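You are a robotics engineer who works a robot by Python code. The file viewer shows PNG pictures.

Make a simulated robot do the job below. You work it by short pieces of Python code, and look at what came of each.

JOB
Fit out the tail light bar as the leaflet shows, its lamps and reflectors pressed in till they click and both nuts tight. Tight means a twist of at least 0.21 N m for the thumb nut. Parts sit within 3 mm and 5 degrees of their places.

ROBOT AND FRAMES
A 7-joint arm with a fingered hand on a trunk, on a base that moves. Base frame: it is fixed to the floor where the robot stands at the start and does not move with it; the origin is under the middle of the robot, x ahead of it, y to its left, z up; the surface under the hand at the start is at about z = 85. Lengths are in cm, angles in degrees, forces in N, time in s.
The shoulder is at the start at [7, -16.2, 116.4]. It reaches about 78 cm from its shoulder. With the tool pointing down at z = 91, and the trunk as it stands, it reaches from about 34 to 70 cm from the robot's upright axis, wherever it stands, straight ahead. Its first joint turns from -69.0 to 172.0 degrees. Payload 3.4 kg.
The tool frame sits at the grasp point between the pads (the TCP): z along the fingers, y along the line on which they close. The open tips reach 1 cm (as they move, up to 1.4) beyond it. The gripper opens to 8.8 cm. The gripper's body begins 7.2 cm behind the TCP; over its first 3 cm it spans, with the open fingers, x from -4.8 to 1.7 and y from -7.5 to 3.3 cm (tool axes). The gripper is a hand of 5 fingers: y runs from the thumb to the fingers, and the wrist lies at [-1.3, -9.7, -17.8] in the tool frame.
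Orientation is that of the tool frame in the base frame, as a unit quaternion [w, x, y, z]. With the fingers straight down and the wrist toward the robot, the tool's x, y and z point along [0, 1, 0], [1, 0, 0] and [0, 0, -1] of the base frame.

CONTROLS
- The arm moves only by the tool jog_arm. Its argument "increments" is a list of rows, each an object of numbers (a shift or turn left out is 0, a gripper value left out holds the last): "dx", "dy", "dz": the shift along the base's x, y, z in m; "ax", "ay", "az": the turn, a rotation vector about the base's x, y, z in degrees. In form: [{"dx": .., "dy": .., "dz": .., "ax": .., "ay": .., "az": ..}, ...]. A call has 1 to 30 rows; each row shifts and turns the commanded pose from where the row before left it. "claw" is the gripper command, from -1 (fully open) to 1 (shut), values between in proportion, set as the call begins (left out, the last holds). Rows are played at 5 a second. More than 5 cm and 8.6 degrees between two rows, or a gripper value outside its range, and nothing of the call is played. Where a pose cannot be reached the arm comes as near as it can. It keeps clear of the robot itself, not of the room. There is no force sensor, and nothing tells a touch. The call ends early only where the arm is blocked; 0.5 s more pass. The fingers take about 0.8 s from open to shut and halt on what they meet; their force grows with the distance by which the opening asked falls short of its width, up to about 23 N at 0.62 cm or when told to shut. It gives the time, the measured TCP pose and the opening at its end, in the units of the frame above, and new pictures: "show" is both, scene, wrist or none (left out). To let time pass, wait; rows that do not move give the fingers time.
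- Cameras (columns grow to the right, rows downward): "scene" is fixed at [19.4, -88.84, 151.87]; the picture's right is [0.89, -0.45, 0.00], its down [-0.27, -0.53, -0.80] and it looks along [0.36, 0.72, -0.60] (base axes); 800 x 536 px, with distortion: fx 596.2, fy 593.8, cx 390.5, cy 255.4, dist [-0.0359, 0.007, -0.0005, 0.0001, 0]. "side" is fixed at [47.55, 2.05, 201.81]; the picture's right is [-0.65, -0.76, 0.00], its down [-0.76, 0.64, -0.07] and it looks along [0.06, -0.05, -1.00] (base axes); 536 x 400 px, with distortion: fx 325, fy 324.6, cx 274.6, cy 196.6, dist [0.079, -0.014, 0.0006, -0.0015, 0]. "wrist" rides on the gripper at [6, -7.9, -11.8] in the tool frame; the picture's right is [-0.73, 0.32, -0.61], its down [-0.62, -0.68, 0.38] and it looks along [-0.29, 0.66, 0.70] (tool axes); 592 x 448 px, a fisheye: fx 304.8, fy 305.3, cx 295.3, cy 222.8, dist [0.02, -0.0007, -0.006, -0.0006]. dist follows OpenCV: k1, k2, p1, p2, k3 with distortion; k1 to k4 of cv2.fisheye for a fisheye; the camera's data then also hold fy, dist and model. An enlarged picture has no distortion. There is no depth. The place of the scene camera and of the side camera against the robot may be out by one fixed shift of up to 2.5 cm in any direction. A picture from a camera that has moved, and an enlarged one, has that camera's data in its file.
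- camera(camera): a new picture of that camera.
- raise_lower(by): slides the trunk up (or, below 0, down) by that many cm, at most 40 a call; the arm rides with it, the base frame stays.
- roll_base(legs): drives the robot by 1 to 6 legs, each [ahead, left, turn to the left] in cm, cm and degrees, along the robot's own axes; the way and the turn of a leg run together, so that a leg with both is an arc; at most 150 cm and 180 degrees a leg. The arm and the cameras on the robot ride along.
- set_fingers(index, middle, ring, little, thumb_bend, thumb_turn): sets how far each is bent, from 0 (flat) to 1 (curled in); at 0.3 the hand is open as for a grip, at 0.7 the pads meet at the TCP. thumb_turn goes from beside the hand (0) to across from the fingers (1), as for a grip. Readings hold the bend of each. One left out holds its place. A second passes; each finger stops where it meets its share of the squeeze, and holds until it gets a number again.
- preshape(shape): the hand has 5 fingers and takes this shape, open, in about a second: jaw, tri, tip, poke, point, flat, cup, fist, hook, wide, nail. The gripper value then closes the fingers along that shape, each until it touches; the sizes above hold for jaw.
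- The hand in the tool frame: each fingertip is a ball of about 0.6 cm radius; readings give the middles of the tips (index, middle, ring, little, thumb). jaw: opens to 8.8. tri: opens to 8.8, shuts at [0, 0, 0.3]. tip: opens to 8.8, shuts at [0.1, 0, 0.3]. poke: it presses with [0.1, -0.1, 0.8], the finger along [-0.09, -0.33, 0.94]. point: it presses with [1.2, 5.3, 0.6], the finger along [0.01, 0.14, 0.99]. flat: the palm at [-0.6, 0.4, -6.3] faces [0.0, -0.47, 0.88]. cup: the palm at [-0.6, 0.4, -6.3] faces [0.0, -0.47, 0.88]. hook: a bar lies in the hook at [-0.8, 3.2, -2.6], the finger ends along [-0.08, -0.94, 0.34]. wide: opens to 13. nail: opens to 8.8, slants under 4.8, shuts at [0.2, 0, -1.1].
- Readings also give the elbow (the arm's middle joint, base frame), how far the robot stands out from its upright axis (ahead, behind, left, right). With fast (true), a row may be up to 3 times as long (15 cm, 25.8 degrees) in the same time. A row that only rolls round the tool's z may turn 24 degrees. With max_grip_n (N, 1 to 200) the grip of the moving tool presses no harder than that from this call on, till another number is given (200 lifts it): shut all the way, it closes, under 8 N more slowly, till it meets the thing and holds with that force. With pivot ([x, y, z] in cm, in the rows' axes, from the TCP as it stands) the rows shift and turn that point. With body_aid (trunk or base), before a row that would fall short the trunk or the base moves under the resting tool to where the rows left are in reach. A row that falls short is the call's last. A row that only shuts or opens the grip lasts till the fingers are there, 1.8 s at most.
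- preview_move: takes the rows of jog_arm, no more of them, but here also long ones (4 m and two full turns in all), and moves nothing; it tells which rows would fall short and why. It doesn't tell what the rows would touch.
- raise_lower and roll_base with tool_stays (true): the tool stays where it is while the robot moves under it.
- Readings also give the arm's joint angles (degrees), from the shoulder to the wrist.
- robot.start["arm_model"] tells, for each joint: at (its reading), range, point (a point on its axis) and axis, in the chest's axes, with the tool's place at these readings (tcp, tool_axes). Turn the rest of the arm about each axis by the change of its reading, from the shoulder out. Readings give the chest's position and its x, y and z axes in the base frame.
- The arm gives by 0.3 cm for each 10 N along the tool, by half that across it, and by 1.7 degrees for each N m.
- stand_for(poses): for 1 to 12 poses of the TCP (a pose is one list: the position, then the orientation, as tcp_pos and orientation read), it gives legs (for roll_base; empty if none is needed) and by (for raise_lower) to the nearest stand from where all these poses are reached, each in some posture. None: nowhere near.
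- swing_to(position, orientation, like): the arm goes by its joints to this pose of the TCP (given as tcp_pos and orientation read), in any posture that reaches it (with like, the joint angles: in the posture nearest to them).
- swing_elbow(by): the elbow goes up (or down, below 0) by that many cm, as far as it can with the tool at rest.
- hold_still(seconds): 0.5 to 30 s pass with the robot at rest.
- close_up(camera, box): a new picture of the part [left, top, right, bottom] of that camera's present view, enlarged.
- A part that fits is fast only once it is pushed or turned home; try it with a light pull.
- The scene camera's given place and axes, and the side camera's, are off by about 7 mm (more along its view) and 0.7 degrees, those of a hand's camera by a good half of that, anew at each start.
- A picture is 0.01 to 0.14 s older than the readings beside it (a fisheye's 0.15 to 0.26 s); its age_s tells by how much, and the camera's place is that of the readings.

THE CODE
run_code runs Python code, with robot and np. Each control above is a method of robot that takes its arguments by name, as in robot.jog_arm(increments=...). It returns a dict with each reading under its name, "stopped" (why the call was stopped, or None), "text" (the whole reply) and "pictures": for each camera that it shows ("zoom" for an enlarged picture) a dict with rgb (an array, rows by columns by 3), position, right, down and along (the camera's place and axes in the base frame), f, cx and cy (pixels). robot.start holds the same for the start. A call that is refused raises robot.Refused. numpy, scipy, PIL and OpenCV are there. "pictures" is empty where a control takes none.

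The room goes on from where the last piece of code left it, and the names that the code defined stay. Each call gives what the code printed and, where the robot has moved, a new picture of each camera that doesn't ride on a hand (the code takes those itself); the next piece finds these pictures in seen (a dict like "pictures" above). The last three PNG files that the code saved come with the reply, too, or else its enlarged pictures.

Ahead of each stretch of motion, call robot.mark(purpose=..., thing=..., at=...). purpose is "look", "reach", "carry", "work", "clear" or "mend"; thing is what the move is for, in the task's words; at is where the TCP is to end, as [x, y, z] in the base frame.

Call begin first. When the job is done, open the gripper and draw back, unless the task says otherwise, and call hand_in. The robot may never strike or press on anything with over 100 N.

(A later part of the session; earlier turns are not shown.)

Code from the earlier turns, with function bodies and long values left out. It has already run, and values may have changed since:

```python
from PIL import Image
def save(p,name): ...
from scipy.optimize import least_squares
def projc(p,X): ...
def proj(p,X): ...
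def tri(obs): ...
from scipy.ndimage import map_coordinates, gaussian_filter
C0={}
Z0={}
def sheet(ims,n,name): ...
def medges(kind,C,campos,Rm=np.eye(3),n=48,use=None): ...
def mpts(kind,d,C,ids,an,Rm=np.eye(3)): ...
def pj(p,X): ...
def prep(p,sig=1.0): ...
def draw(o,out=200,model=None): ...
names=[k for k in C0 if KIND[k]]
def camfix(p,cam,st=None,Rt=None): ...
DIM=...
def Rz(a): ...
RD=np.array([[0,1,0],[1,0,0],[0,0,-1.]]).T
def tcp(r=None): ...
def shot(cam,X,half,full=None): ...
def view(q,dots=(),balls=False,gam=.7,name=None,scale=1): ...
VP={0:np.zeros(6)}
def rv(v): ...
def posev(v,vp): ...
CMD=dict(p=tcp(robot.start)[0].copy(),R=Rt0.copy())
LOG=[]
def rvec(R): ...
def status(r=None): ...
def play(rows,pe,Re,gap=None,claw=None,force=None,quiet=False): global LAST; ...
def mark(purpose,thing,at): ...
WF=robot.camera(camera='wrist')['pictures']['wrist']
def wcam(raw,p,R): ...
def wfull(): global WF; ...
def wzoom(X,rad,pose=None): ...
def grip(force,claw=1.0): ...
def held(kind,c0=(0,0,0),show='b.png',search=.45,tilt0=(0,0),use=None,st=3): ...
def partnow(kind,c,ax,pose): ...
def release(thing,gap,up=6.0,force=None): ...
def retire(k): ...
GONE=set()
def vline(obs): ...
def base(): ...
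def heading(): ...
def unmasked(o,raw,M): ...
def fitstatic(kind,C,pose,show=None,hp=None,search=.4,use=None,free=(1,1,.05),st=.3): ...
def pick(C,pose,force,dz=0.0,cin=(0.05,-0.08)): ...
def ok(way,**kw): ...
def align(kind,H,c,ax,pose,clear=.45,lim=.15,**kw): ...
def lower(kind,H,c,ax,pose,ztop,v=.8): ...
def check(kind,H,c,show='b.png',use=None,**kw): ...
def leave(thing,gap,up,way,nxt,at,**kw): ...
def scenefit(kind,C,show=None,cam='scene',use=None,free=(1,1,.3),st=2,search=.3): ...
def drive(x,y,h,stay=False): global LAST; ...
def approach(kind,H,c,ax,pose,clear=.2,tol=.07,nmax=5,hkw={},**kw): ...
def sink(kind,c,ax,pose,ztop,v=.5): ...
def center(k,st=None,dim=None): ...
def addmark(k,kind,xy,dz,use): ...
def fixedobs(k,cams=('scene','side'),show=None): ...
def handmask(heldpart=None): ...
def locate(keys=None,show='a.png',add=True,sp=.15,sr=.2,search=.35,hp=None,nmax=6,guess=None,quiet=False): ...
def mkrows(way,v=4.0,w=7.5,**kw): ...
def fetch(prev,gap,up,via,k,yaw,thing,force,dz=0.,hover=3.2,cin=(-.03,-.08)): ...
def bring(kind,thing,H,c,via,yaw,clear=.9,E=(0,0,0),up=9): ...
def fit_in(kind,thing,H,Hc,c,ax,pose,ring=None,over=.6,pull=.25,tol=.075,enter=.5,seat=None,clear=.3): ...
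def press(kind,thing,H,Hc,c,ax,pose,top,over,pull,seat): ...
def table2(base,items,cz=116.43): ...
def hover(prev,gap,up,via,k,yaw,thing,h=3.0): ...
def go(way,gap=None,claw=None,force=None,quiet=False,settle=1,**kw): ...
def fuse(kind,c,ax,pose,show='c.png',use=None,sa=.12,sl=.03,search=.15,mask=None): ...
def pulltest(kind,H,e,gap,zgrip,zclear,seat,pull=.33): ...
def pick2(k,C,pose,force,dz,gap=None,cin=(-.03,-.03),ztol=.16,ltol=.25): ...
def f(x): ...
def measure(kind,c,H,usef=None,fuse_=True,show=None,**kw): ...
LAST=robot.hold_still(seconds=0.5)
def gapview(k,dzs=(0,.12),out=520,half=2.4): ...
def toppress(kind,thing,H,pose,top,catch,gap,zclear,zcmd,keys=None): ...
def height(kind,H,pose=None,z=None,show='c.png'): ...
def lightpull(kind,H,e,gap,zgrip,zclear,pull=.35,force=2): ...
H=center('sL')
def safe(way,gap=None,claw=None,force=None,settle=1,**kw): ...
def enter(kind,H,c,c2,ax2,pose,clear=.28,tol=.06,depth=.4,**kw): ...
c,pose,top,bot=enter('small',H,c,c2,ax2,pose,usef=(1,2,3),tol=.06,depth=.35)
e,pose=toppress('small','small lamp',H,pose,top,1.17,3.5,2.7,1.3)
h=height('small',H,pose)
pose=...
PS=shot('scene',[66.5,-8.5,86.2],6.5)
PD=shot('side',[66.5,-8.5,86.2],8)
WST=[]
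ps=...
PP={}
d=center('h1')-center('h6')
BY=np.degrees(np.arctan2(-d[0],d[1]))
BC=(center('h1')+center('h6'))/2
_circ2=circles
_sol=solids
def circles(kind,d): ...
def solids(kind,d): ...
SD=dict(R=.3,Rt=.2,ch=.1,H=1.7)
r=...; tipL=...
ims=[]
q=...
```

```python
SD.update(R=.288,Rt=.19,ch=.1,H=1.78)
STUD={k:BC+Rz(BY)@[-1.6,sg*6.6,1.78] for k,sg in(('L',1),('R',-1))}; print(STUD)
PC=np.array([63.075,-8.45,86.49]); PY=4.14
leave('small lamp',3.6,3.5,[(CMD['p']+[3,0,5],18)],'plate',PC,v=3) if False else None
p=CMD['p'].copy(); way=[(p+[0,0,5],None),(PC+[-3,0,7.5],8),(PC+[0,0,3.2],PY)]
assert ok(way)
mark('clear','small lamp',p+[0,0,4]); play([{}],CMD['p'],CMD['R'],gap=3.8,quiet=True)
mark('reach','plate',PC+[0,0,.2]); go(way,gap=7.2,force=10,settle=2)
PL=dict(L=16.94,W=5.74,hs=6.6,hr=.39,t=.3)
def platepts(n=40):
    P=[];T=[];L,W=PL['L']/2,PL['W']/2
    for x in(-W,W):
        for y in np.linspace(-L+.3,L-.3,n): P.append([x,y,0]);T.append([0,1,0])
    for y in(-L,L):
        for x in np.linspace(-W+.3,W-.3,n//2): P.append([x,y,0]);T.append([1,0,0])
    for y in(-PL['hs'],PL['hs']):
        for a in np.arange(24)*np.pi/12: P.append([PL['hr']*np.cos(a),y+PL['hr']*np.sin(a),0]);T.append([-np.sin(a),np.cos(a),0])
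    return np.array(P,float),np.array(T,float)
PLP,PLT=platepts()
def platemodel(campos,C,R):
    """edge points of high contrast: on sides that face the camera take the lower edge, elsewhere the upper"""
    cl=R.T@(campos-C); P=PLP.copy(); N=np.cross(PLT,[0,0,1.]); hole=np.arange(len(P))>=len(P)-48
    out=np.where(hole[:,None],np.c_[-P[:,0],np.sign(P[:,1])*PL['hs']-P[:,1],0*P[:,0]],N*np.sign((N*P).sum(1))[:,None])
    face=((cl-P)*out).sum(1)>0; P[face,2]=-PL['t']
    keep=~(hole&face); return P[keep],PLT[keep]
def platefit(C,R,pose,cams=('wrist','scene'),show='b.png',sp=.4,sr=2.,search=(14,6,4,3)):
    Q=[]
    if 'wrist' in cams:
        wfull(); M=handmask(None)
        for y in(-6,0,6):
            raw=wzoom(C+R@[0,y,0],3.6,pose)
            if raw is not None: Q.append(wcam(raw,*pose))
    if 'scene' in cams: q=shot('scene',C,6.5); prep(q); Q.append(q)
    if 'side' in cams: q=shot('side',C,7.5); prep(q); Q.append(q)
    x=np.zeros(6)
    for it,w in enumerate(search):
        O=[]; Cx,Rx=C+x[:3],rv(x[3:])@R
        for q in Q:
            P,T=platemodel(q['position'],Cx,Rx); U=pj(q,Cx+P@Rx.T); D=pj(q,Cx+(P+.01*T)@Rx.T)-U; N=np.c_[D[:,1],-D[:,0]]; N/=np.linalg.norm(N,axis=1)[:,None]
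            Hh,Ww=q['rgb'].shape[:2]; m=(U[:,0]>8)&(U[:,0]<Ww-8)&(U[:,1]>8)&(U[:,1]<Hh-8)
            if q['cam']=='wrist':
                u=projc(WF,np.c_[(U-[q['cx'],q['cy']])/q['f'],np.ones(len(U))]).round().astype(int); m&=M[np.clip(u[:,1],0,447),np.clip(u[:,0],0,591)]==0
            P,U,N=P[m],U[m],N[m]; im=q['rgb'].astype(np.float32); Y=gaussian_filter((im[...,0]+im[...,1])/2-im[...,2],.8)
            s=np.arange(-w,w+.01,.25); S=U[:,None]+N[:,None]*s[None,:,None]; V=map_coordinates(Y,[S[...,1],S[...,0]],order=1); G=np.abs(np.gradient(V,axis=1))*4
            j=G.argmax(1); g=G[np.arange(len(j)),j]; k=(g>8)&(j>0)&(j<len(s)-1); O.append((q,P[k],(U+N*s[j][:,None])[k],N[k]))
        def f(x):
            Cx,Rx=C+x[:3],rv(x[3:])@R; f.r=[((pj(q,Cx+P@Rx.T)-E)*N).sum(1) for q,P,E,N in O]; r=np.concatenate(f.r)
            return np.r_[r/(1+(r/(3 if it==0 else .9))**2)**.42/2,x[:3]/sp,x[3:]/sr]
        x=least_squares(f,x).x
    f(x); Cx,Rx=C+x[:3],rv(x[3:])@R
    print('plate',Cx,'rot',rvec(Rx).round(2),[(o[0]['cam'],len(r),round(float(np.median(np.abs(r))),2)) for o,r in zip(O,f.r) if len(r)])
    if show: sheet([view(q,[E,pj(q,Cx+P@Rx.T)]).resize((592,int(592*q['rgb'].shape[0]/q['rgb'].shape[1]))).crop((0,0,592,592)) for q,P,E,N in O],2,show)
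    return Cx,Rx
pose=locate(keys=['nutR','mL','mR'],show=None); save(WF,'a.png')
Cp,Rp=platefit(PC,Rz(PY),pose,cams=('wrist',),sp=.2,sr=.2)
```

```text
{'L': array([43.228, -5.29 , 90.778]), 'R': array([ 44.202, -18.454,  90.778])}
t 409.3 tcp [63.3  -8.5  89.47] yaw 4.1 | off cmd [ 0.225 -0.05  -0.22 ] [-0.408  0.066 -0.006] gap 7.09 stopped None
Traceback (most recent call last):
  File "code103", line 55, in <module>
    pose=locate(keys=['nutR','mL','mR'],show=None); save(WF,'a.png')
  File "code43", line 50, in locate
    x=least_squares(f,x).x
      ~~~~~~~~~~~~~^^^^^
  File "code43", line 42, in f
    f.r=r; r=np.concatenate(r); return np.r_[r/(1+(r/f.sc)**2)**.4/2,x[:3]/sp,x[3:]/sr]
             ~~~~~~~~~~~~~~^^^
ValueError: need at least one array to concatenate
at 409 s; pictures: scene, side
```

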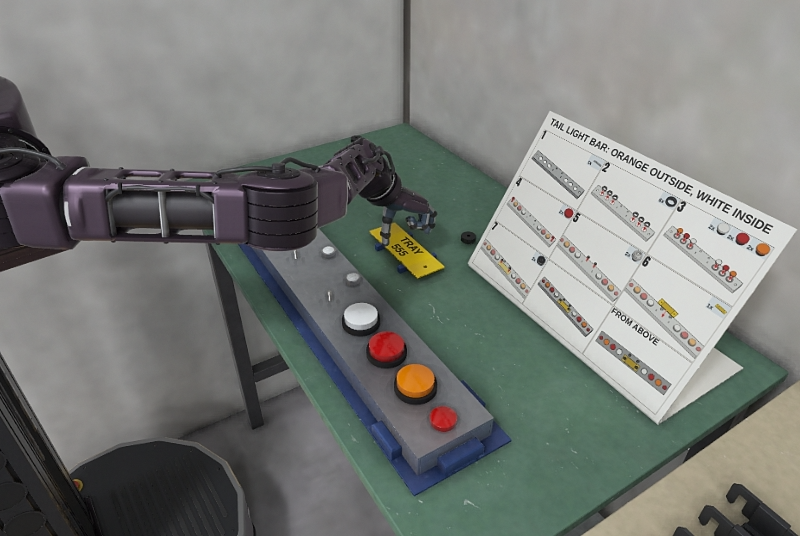

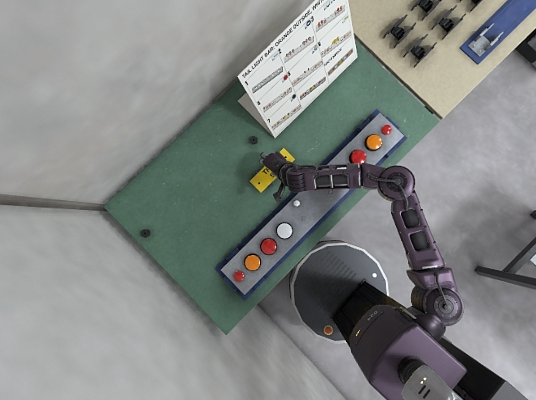

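```python
pose=tcp(); Cp,Rp=platefit(PC,Rz(PY),pose,cams=('wrist',),sp=.3,sr=.5); save(WF,'a.png')
print('plate-tcp',Cp-pose[0],'tool frame',pose[1].T@(Cp-pose[0]),'rel rot',rvec(pose[1].T@Rp@Rz(-0)@RD))
Cs,Rs=platefit(PC,Rz(PY),pose,cams=('scene','side'),show='c.png',sp=.3,sr=.5)
```

```text
plate [63.173 -8.48  86.509] rot [-0.02  0.01  4.22] [('wrist', 24, 0.13), ('wrist', 23, 0.05), ('wrist', 59, 0.03)]
plate-tcp [-0.127  0.02  -2.961] tool frame [ 0.05  -0.12   2.961] rel rot [-0.083  0.386 -0.082]
plate [63.098 -8.434 86.513] rot [-0.06  0.17  4.2 ] [('scene', 122, 0.24), ('side', 104, 0.25)]
at 409 s; pictures: b.png, a.png, c.png
```

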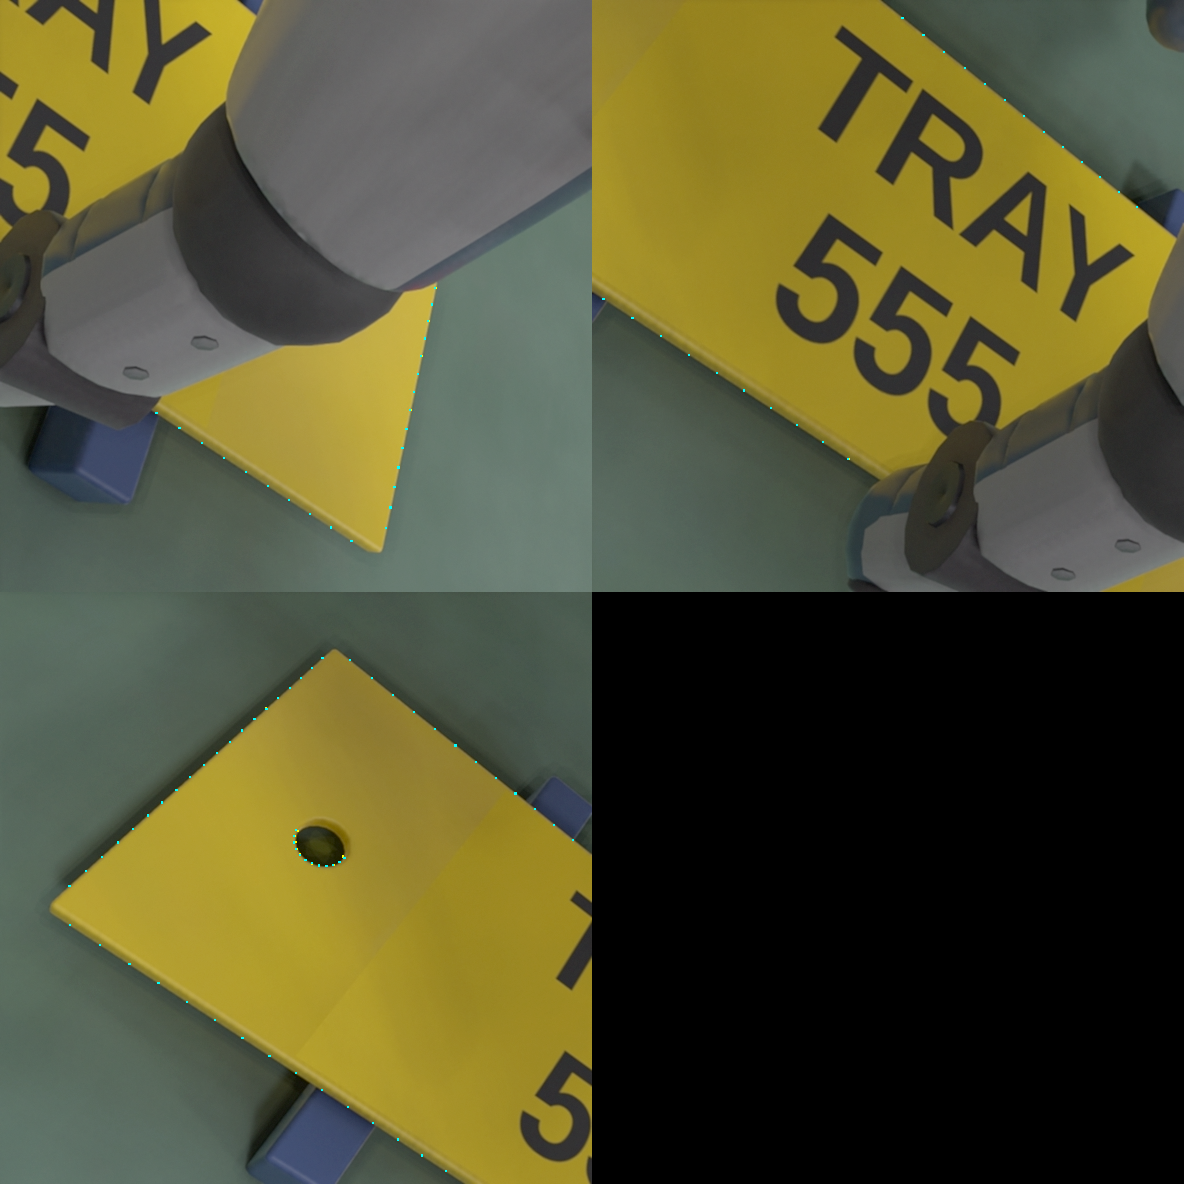

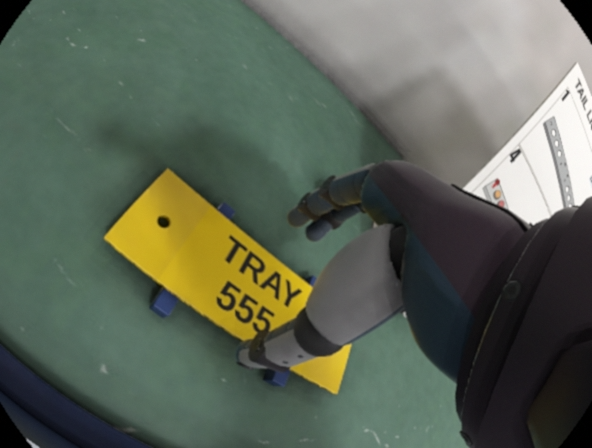

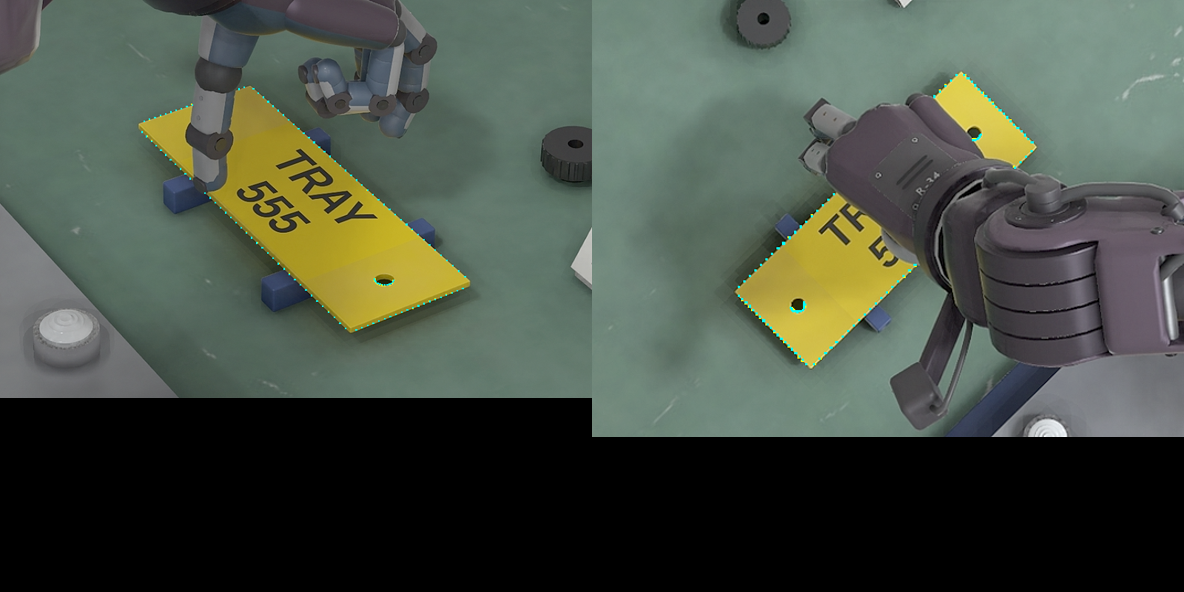

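```python
PT_=(STUD['L']+STUD['R'])/2; print(PT_)
print(ok([(PC+[0,0,8],PY),(PT_+[0,0,3],BY),(PT_+[0,0,-1],BY)]))
go([(CMD['p']+[-.06,0,-2.74],None)],v=1.2,settle=2)
pose=tcp(); Cp,Rp=platefit(Cp,Rp,pose,cams=('wrist',),sp=.3,sr=.5,show=None); cp=pose[1].T@(Cp-pose[0]); print(cp,LAST['fingertips'])
if abs(cp[2]-.22)>.12: go([(CMD['p']+[0,0,-(cp[2]-.22)*.8],None)],settle=0)
grip(10)
pose=tcp(); Cp,Rp=platefit(Cp,Rp,pose,cams=('wrist',),sp=.3,sr=2); cp=pose[1].T@(Cp-pose[0]); Rrel=pose[1].T@Rp; print(cp,rvec(Rrel@RD))
view(shot('scene',PC,5),name='c.png')
```

```text
[ 43.715 -11.872  90.778]
True
t 410.8 tcp [63.28 -8.45 86.62] yaw 4.1 | off cmd [ 0.265  0.    -0.33 ] [-0.408  0.066 -0.006] gap 7.09 stopped None
plate [63.234 -8.459 86.391] rot [-0.09  0.15  4.15] [('wrist', 36, 0.25), ('wrist', 19, 0.25), ('wrist', 57, 0.23)]
[-0.004 -0.046  0.229] [[0.83, 4.16, 0.28], [-0.7, 4.24, 0.25], [-2.11, -0.6, -4.66], [-3.14, -0.68, -5.2], [0.02, -4.25, 0.25]]
t 412.4 tcp [63.29 -8.45 86.64] yaw 4.1 | off cmd [ 0.275  0.    -0.31 ] [-0.408  0.066 -0.006] gap 5.38 stopped None
[[0.79, 3.29, 0.38], [-0.82, 3.33, 0.29], [-2.03, -0.62, -5.06], [-3.0, -0.64, -5.57], [0.03, -3.31, 0.31]]
plate [63.306 -8.441 86.447] rot [-0.11  0.03  4.09] [('wrist', 37, 0.23), ('wrist', 9, 0.25), ('wrist', 56, 0.22)]
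[0.009 0.017 0.193] [-0.063  0.293  0.047]
at 412 s; pictures: scene, side, b.png, c.png
```

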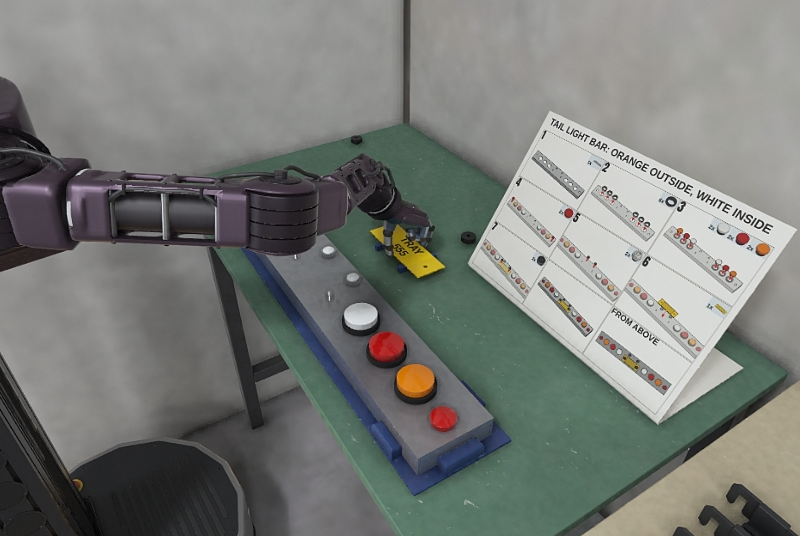

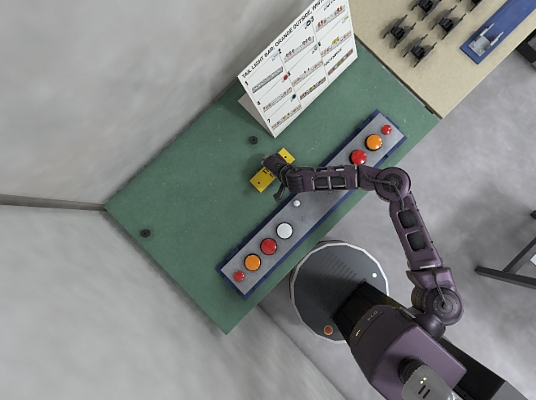

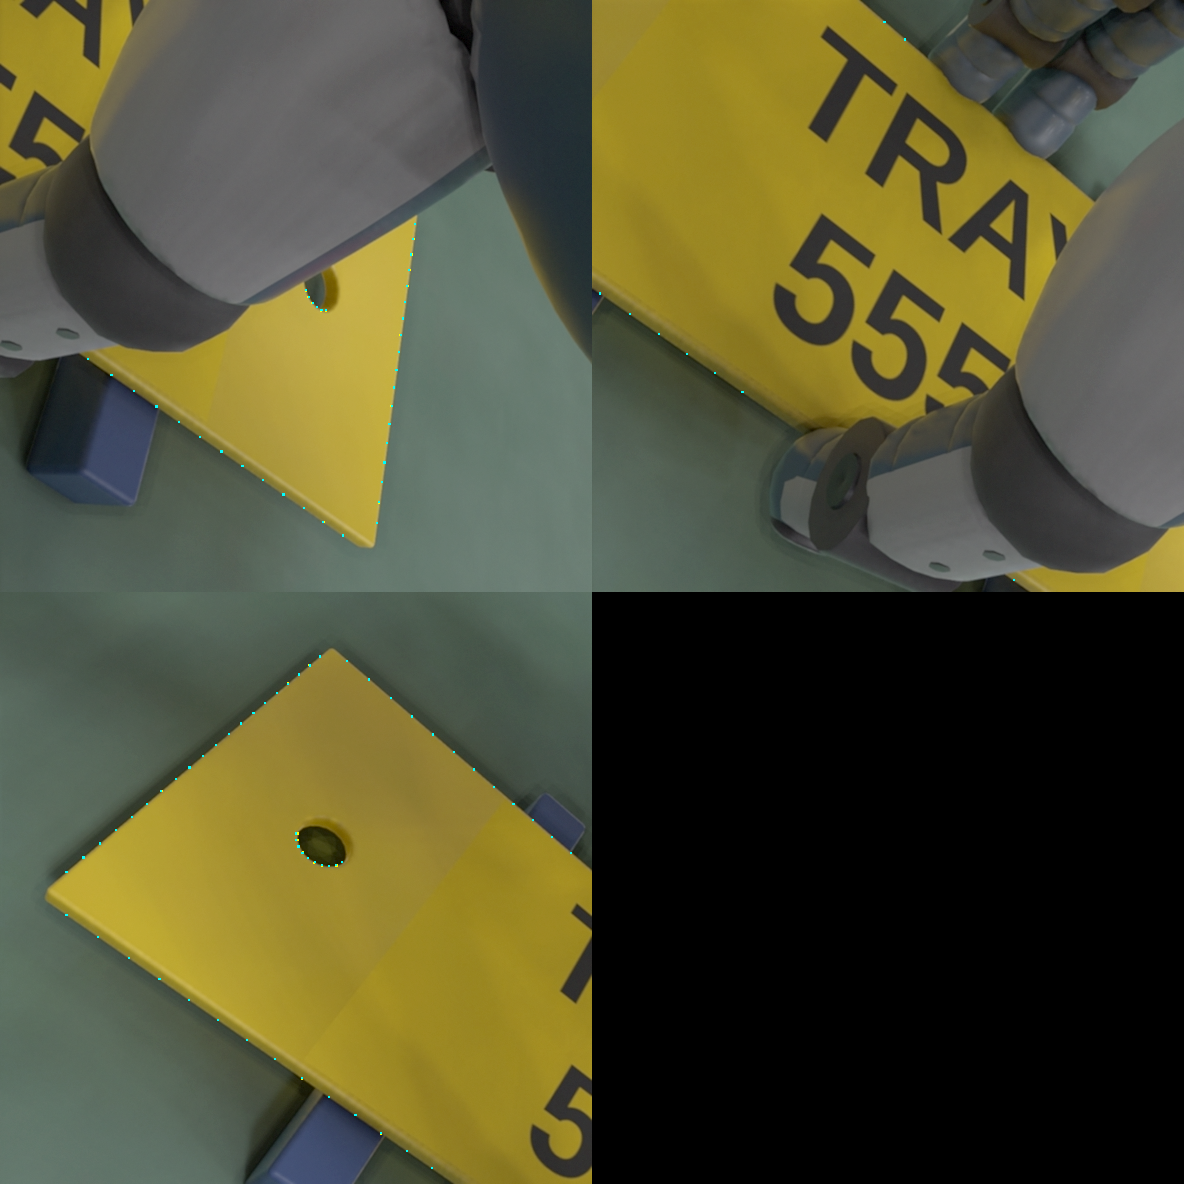

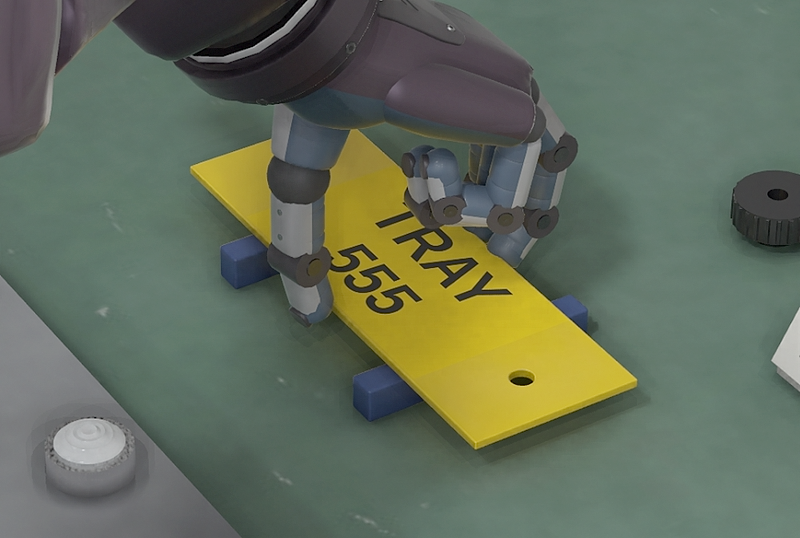

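```python
print(CMD, cp, Rrel, PT_, BY, STUD)
status()
```

```text
{'p': array([63.015, -8.45 , 86.95 ]), 'R': array([[-0.072,  0.997,  0.   ],
       [ 0.997,  0.072,  0.   ],
       [ 0.   ,  0.   , -1.   ]])} [0.009 0.017 0.193] [[-0.001  1.    -0.005]
 [ 1.     0.001 -0.001]
 [-0.001 -0.005 -1.   ]] [ 43.715 -11.872  90.778] 4.231568262522016 {'L': array([43.228, -5.29 , 90.778]), 'R': array([ 44.202, -18.454,  90.778])}
t 412.4 tcp [63.29 -8.45 86.64] yaw 4.1 | off cmd [ 0.275  0.    -0.31 ] [-0.408  0.066 -0.006] gap 5.38 stopped None
at 412 s; pictures: none, as the robot has not moved
```

```python
off=np.array([.15,0,-.15])
goal=np.array([PT_[0],PT_[1],92.1+.19])
mark('carry','plate',[PT_[0],PT_[1],90.0])
p=CMD['p'].copy()
way=[(p+[0,0,1.5],None),(p+[-1.5,-.3,7.2],None),(goal-off+[3,0.5,1.8],BY),(goal-off,BY)]
safe(way,settle=3,v=3.2,blend=2.5)
pose=locate(keys=['l3','l4','l2','l5','mL','mR'] if 'l3' in names else None,show='a.png')
Cp,Rp=platefit(pose[0]+pose[1]@cp,pose[1]@Rrel,pose,cams=('wrist','scene','side'))
print(names, GONE)
```

```text
t 415.7 tcp [ 43.54 -11.79  92.23] yaw 4.1 | off cmd [-0.025  0.082 -0.21 ] [-0.408  0.066 -0.097] gap 0.01 stopped None
locate [ 0.09 -0.06 -0.1 ] [('l3', 92, 0.25), ('l4', 71, 0.25), ('l5', 49, 0.24), ('mL', 158, 0.5)]
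true-cmd [ 0.068  0.021 -0.306] [-0.3  0.2 -0. ]
plate [ 43.648 -11.842  91.941] rot [0.01 0.15 4.14] []
['ringA', 'ringB', 'ringC', 'ringD', 'ringE', 'ringF', 'whiteL', 'orangeL', 'reflL', 'nutL', 'nutR', 'redM', 'smallA', 'smallB', 'reflR', 'whiteR', 'redR', 'h0', 'h1', 'h4', 'h5', 'h6', 'h7', 'sL', 'sR', 'orangeR', 'h2', 'h3', 'r4', 'r5', 'r6', 'r3', 'r1', 'r2', 'l3', 'l2', 'l4', 'l5', 'l6', 'l1', 'f0', 'f7', 'mR', 'mL'] {'h1', 'ringE', 'smallB', 'ringD', 'whiteL', 'redR', 'smallA', 'ringA', 'ringB', 'r3', 'r5', 'r1', 'sL', 'ringF', 'h4', 'reflR', 'h7', 'h6', 'r2', 'h2', 'redM', 'orangeR', 'h5', 'r4', 'orangeL', 'whiteR', 'reflL', 'r6', 'h0', 'sR', 'ringC', 'h3'}
at 416 s; pictures: scene, side, a.png, b.png
```

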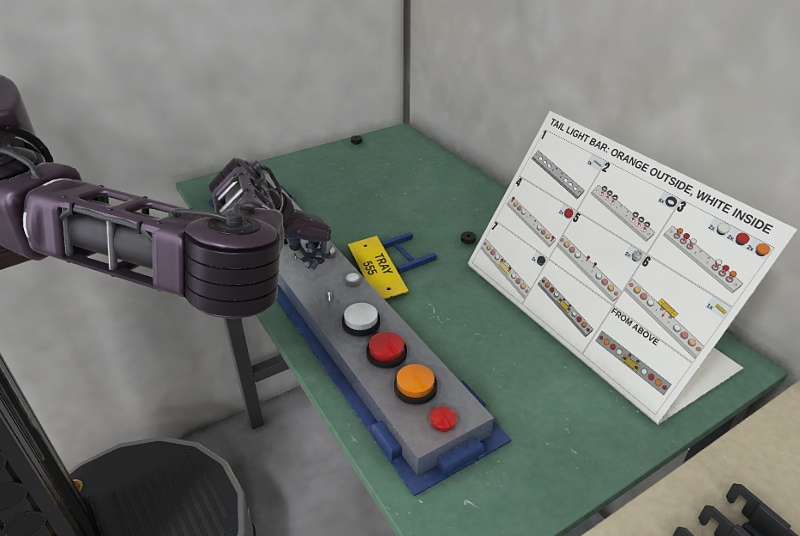

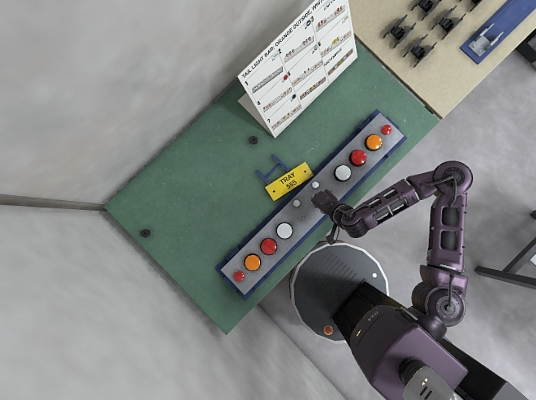

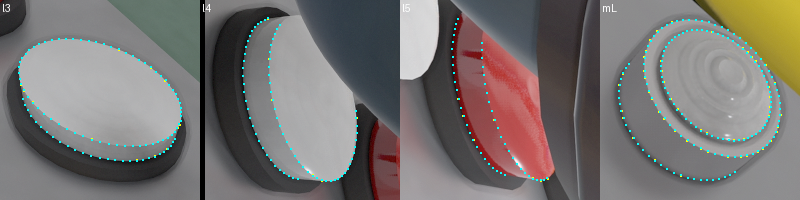

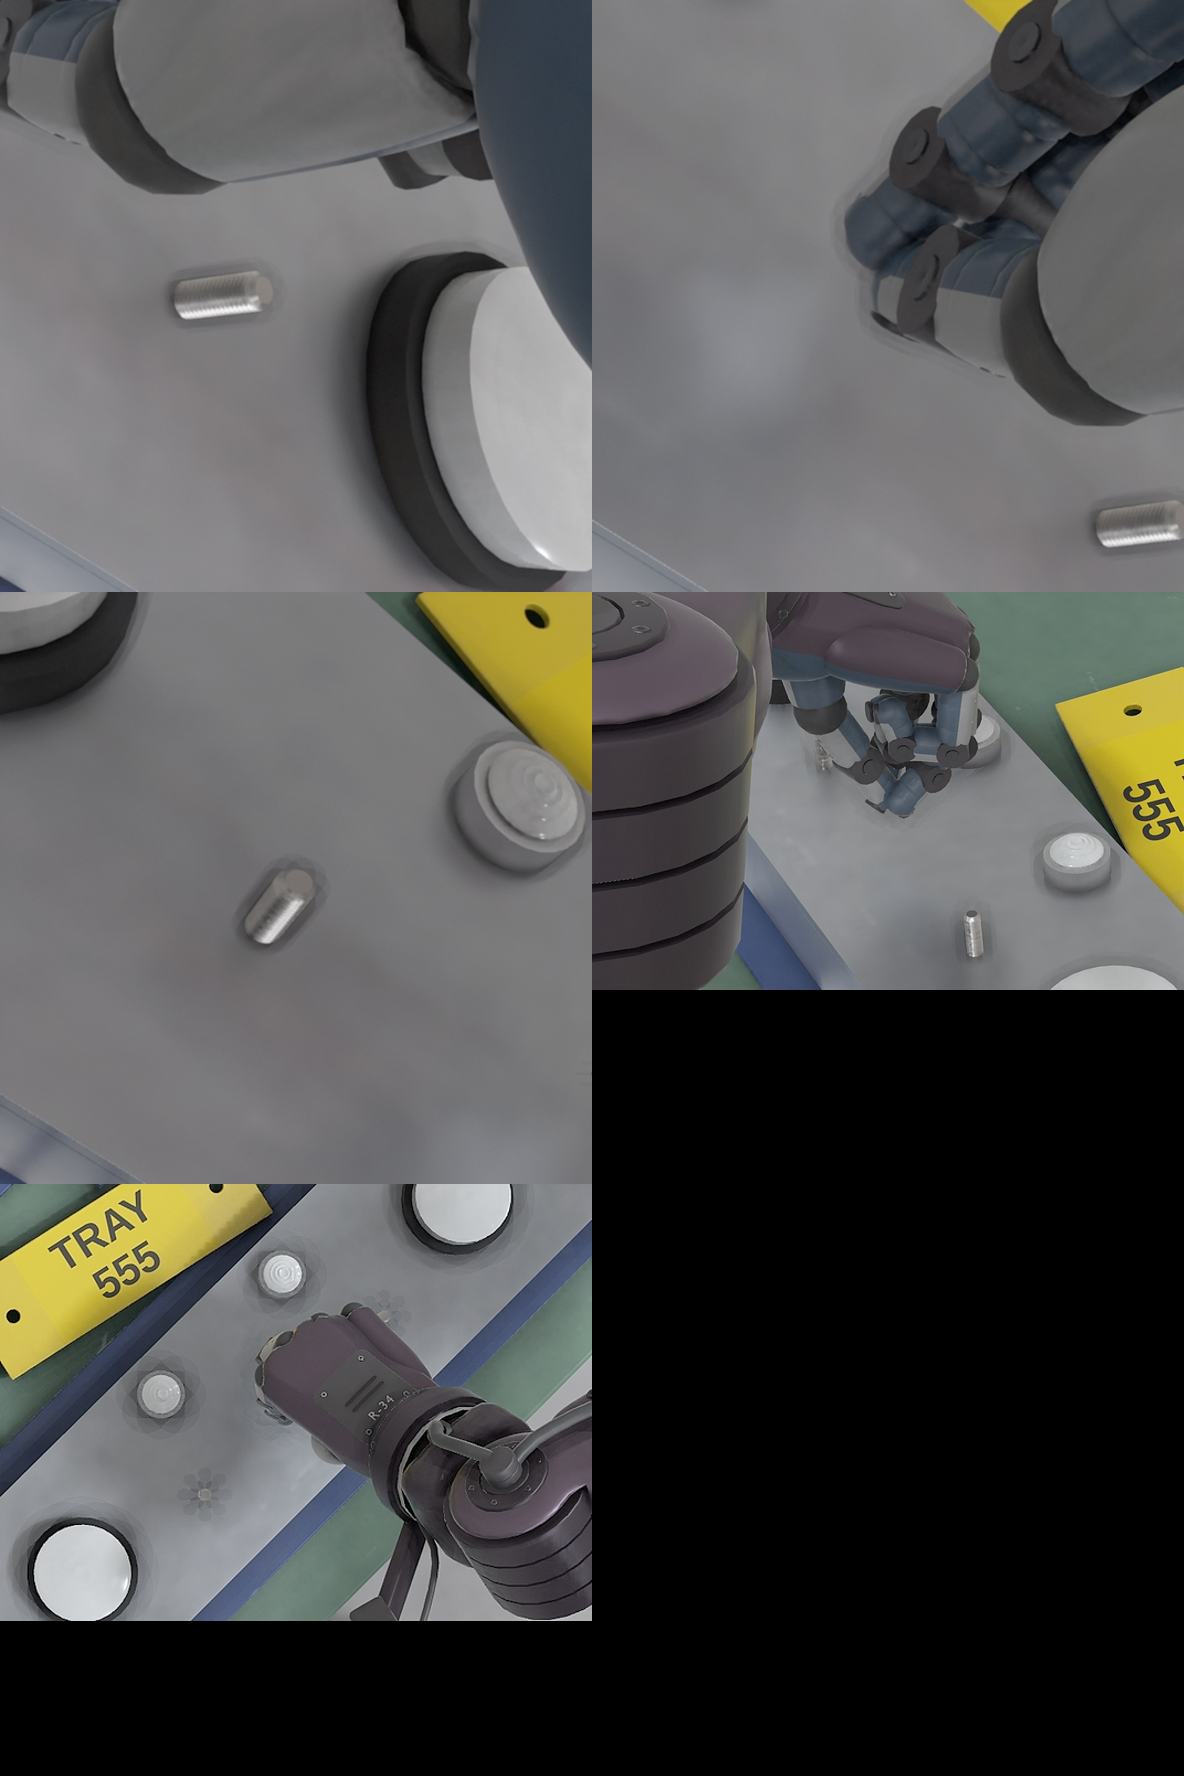

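```python
qs=shot('scene',[59,-8.5,86],8); view(qs,name='a.png')
qd=shot('side',[59,-8.5,86],11); view(qd,name='b.png',scale=1.6)
wfull(); Image.fromarray(WF['rgb']).resize((1184,896)).save('c.png')
print(LAST['fingertips'],LAST['bend'])
```

```text
[[0.78, 0.22, 0.22], [-0.68, 0.35, 0.32], [-2.11, -0.47, -4.95], [-3.02, -0.62, -5.51], [0.11, -0.09, 0.26]] [0.7, 0.71, 0.97, 0.98, 0.7, 1.0]
at 416 s; pictures: a.png, b.png, c.png
```

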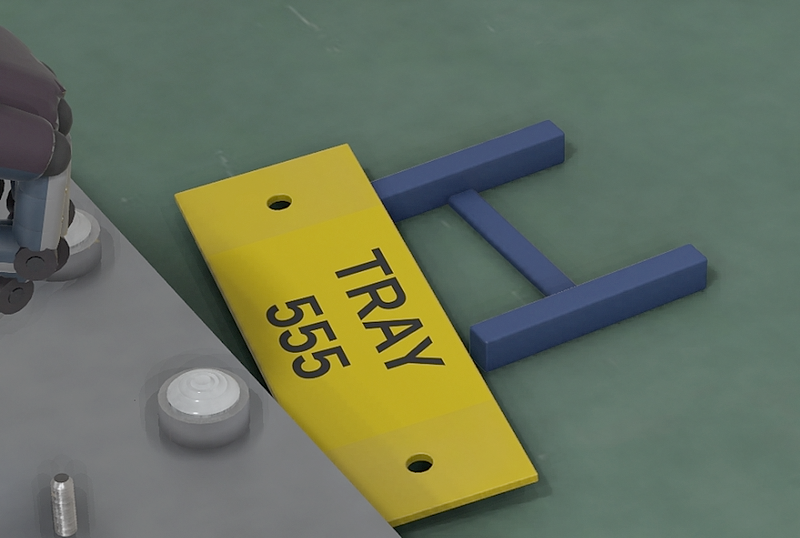

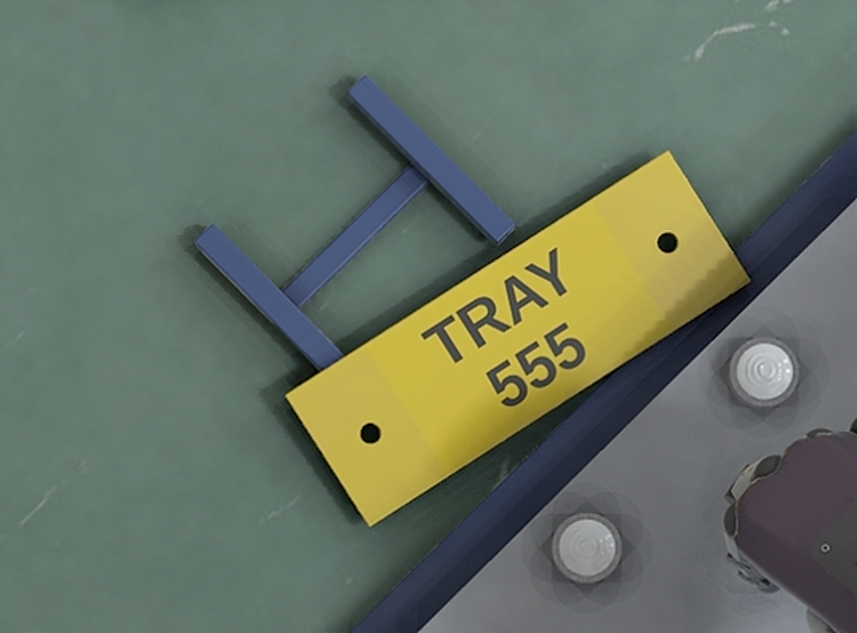

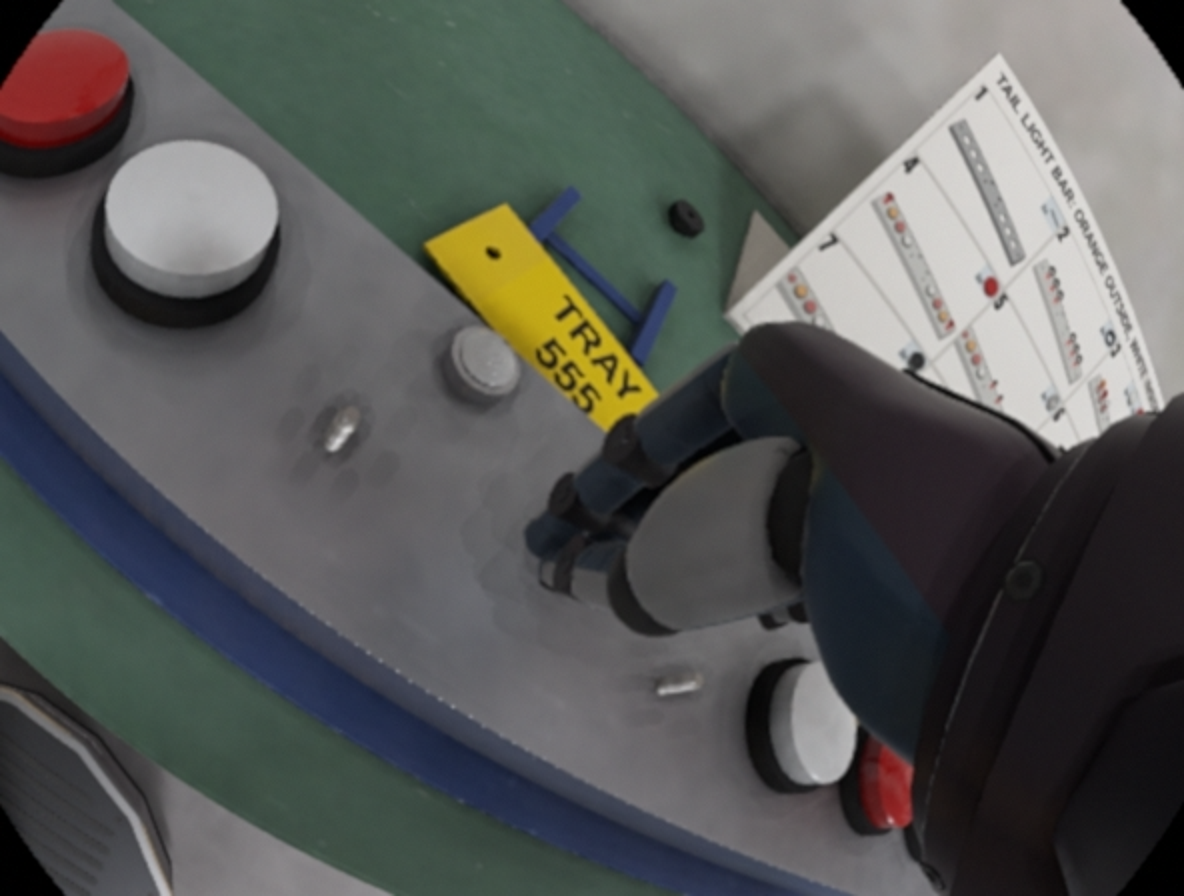

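```python
def rayq(q,u):
    d=q['Rm'].T@np.array([(u[0]-q['cx'])/q['f'],(u[1]-q['cy'])/q['f'],1.]); return np.array(q['position']),d/np.linalg.norm(d)
def tri2(*rs):
    A=sum(np.eye(3)-np.outer(d,d) for o,d in rs); b=sum((np.eye(3)-np.outer(d,d))@o for o,d in rs); X=np.linalg.solve(A,b)
    return X,[round(float(np.linalg.norm(np.cross(X-o,d))),2) for o,d in rs]
pts={'farL':((347,144),(286,397)),'nearL':((175,194),(370,526)),'farR':((538,476),(669,151)),'holeL':((279,202),(370,432)),'holeR':((419,463),(667,242)),
     'stickL_far':((553,121),(205,230)),'stickR_far':((694,246),(357,82)),'stickR_near':((478,333),(506,236))}
for k,(a,b) in pts.items(): print(k,tri2(rayq(qs,a),rayq(qd,np.array(b)/1.6)))
for c,r in LOG:
    if r.get('finger_gap') is not None: pass
print([(r['t'],r['finger_gap']) for c,r in LOG][-60:])
print(DIM)
```

```text
farL (array([60.046, -2.511, 86.606]), [0.05, 0.05])
nearL (array([54.412, -1.796, 86.076]), [0.03, 0.03])
farR (array([ 57.853, -19.359,  86.221]), [0.03, 0.03])
holeL (array([57.016, -4.03 , 86.319]), [0.01, 0.01])
holeR (array([ 55.289, -17.085,  86.02 ]), [0.0, 0.0])
stickL_far (array([66.663, -4.216, 86.446]), [0.06, 0.06])
stickR_far (array([ 67.256, -12.125,  86.397]), [0.06, 0.06])
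stickR_near (array([ 59.4  , -12.668,  86.186]), [0.07, 0.07])
[(327.8, 0.0), (329.0, 0.0), (330.3, 3.51), (331.5, 3.52), (333.1, 1.6), (333.6, 1.49), (335.6, 3.4), (336.1, 3.41), (337.3, 2.1), (338.9, 2.08), (340.5, 2.08), (341.0, 2.08), (342.4, 3.48), (343.5, 3.49), (345.5, 0.39), (347.2, 0.23), (348.5, 0.3), (349.5, 3.37), (351.3, 3.4), (352.0, 2.63), (353.7, 2.09), (354.9, 4.63), (359.0, 4.63), (360.3, 4.63), (361.3, 2.87), (363.0, 2.61), (364.4, 2.62), (365.2, 2.61), (366.6, 4.27), (367.9, 4.27), (369.8, 0.14), (371.4, 0.51), (372.8, 0.18), (373.7, 4.2), (374.8, 4.22), (376.0, 2.9), (377.5, 2.82), (378.8, 4.39), (383.6, 4.39), (385.1, 3.64), (386.7, 1.79), (390.2, 1.71), (391.1, 1.71), (392.0, 1.71), (393.1, 1.71), (393.9, 1.72), (395.5, 3.5), (396.6, 3.48), (398.4, 0.16), (400.1, 0.3), (401.4, 0.3), (402.4, 3.18), (403.6, 3.21), (404.4, 2.39), (405.9, 2.4), (407.1, 3.75), (409.3, 7.09), (410.8, 7.09), (412.4, 5.38), (415.7, 0.01)]
{'ring': {'R': np.float64(2.884763573701624), 't': np.float64(0.8987386717570495), 'Ri': np.float64(2.0318482294171534), 'R2': np.float64(2.2907482582621164), 'H': np.float64(1.7843107768304498)}, 'lamp': {'R': np.float64(2.4937974564734806), 't': np.float64(1.0051609555370407), 'R2': np.float64(1.926842749920409), 'H': np.float64(2.9738793634005525)}, 'refl': {'R': np.float64(1.6964975351941203), 't': np.float64(0.8018934121827531), 'R2': np.float64(0.9501657905957115), 'H': np.float64(1.8749808757202893)}, 'small': {'R': np.float64(1.2386816194395205), 't': np.float64(0.897230211194972), 'R2': np.float64(0.7554397644394287), 'H': np.float64(1.8459253946068506)}, 'nut': {'R': np.float64(1.394804941101427), 't': np.float64(0.9979736135984748), 'Ri': np.float64(0.3208687029939916), 'R2': np.float64(0.8068406038592552), 'H': np.float64(1.4830977018655993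)}, 'hb': {'R': np.float64(2.4206632995594806), 't': np.float64(0.3917060727988792)}, 'hr': {'R': np.float64(1.0369082090571826), 't': np.float64(0.39448949316100584)}, 'hs': {'R': np.float64(0.8414496073713146), 't': np.float64(0.3935681087635452)}, 'stud': {'R': 0.288, 'Rt': 0.19, 'ch': 0.1, 'H': 1.78}}
at 416 s; pictures: none, as the robot has not moved
```

```python
C0=np.array([56.15,-10.56,86.17]); R0=Rz(-7.5)@rv([1.3,-5.3,0])
Cq,Rq=platefit(C0,R0,pose,cams=('wrist','scene','side'),show='b.png',search=(10,6,4,3))
print(PL)
for n,(sx,sy) in dict(farL=(1,1),nearL=(-1,1),farR=(1,-1),nearR=(-1,-1)).items(): print(n,Cq+Rq@[sx*2.87,sy*8.47,0])
# bar edge / holder flange in the side picture
Rb=Rz(BY); BC3=np.array([45.31,-11.754,89.0])
def line(a,b,n=60): return np.linspace(a,b,n)
for u in [(530,520),(600,450),(357,630),(390,630),(420,630),(770,215),(820,175),(850,190)]:
    o,d=rayq(qd,np.array(u)/1.6)
    print(u,[ (z,(Rb.T@(o+d*(z-o[2])/d[2]-BC3))[:2].round(2)) for z in (85.4,89.)])
qs2=shot('scene',[52,-42,86],9); view(qs2,name='a.png')
```

```text
plate [ 56.173 -10.519  86.195] rot [ 1.14 -3.99 -7.46] [('wrist', 12, 2.53), ('wrist', 51, 0.47), ('scene', 122, 0.48), ('side', 144, 0.48)]
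{'L': 16.94, 'W': 5.74, 'hs': 6.6, 'hr': 0.39, 't': 0.3}
farL [60.105 -2.497 86.597]
nearL [54.427 -1.748 86.206]
farR [ 57.919 -19.29   86.184]
nearR [ 52.242 -18.542  85.793]
(530, 520) [(85.4, array([5.79, 4.85])), (89.0, array([5.75, 5.15]))]
(600, 450) [(85.4, array([5.82, 1.15])), (89.0, array([5.77, 1.56]))]
(357, 630) [(85.4, array([ 7.4, 12.3])), (89.0, array([ 7.31, 12.36]))]
(390, 630) [(85.4, array([ 6.54, 11.43])), (89.0, array([ 6.48, 11.52]))]
(420, 630) [(85.4, array([ 5.76, 10.64])), (89.0, array([ 5.72, 10.75]))]
(770, 215) [(85.4, array([ 7.6 , -9.64])), (89.0, array([ 7.5 , -8.88]))]
(820, 175) [(85.4, array([  7.35, -12.05])), (89.0, array([  7.25, -11.22]))]
(850, 190) [(85.4, array([  6.16, -12.44])), (89.0, array([  6.1 , -11.61]))]
at 416 s; pictures: b.png, a.png
```

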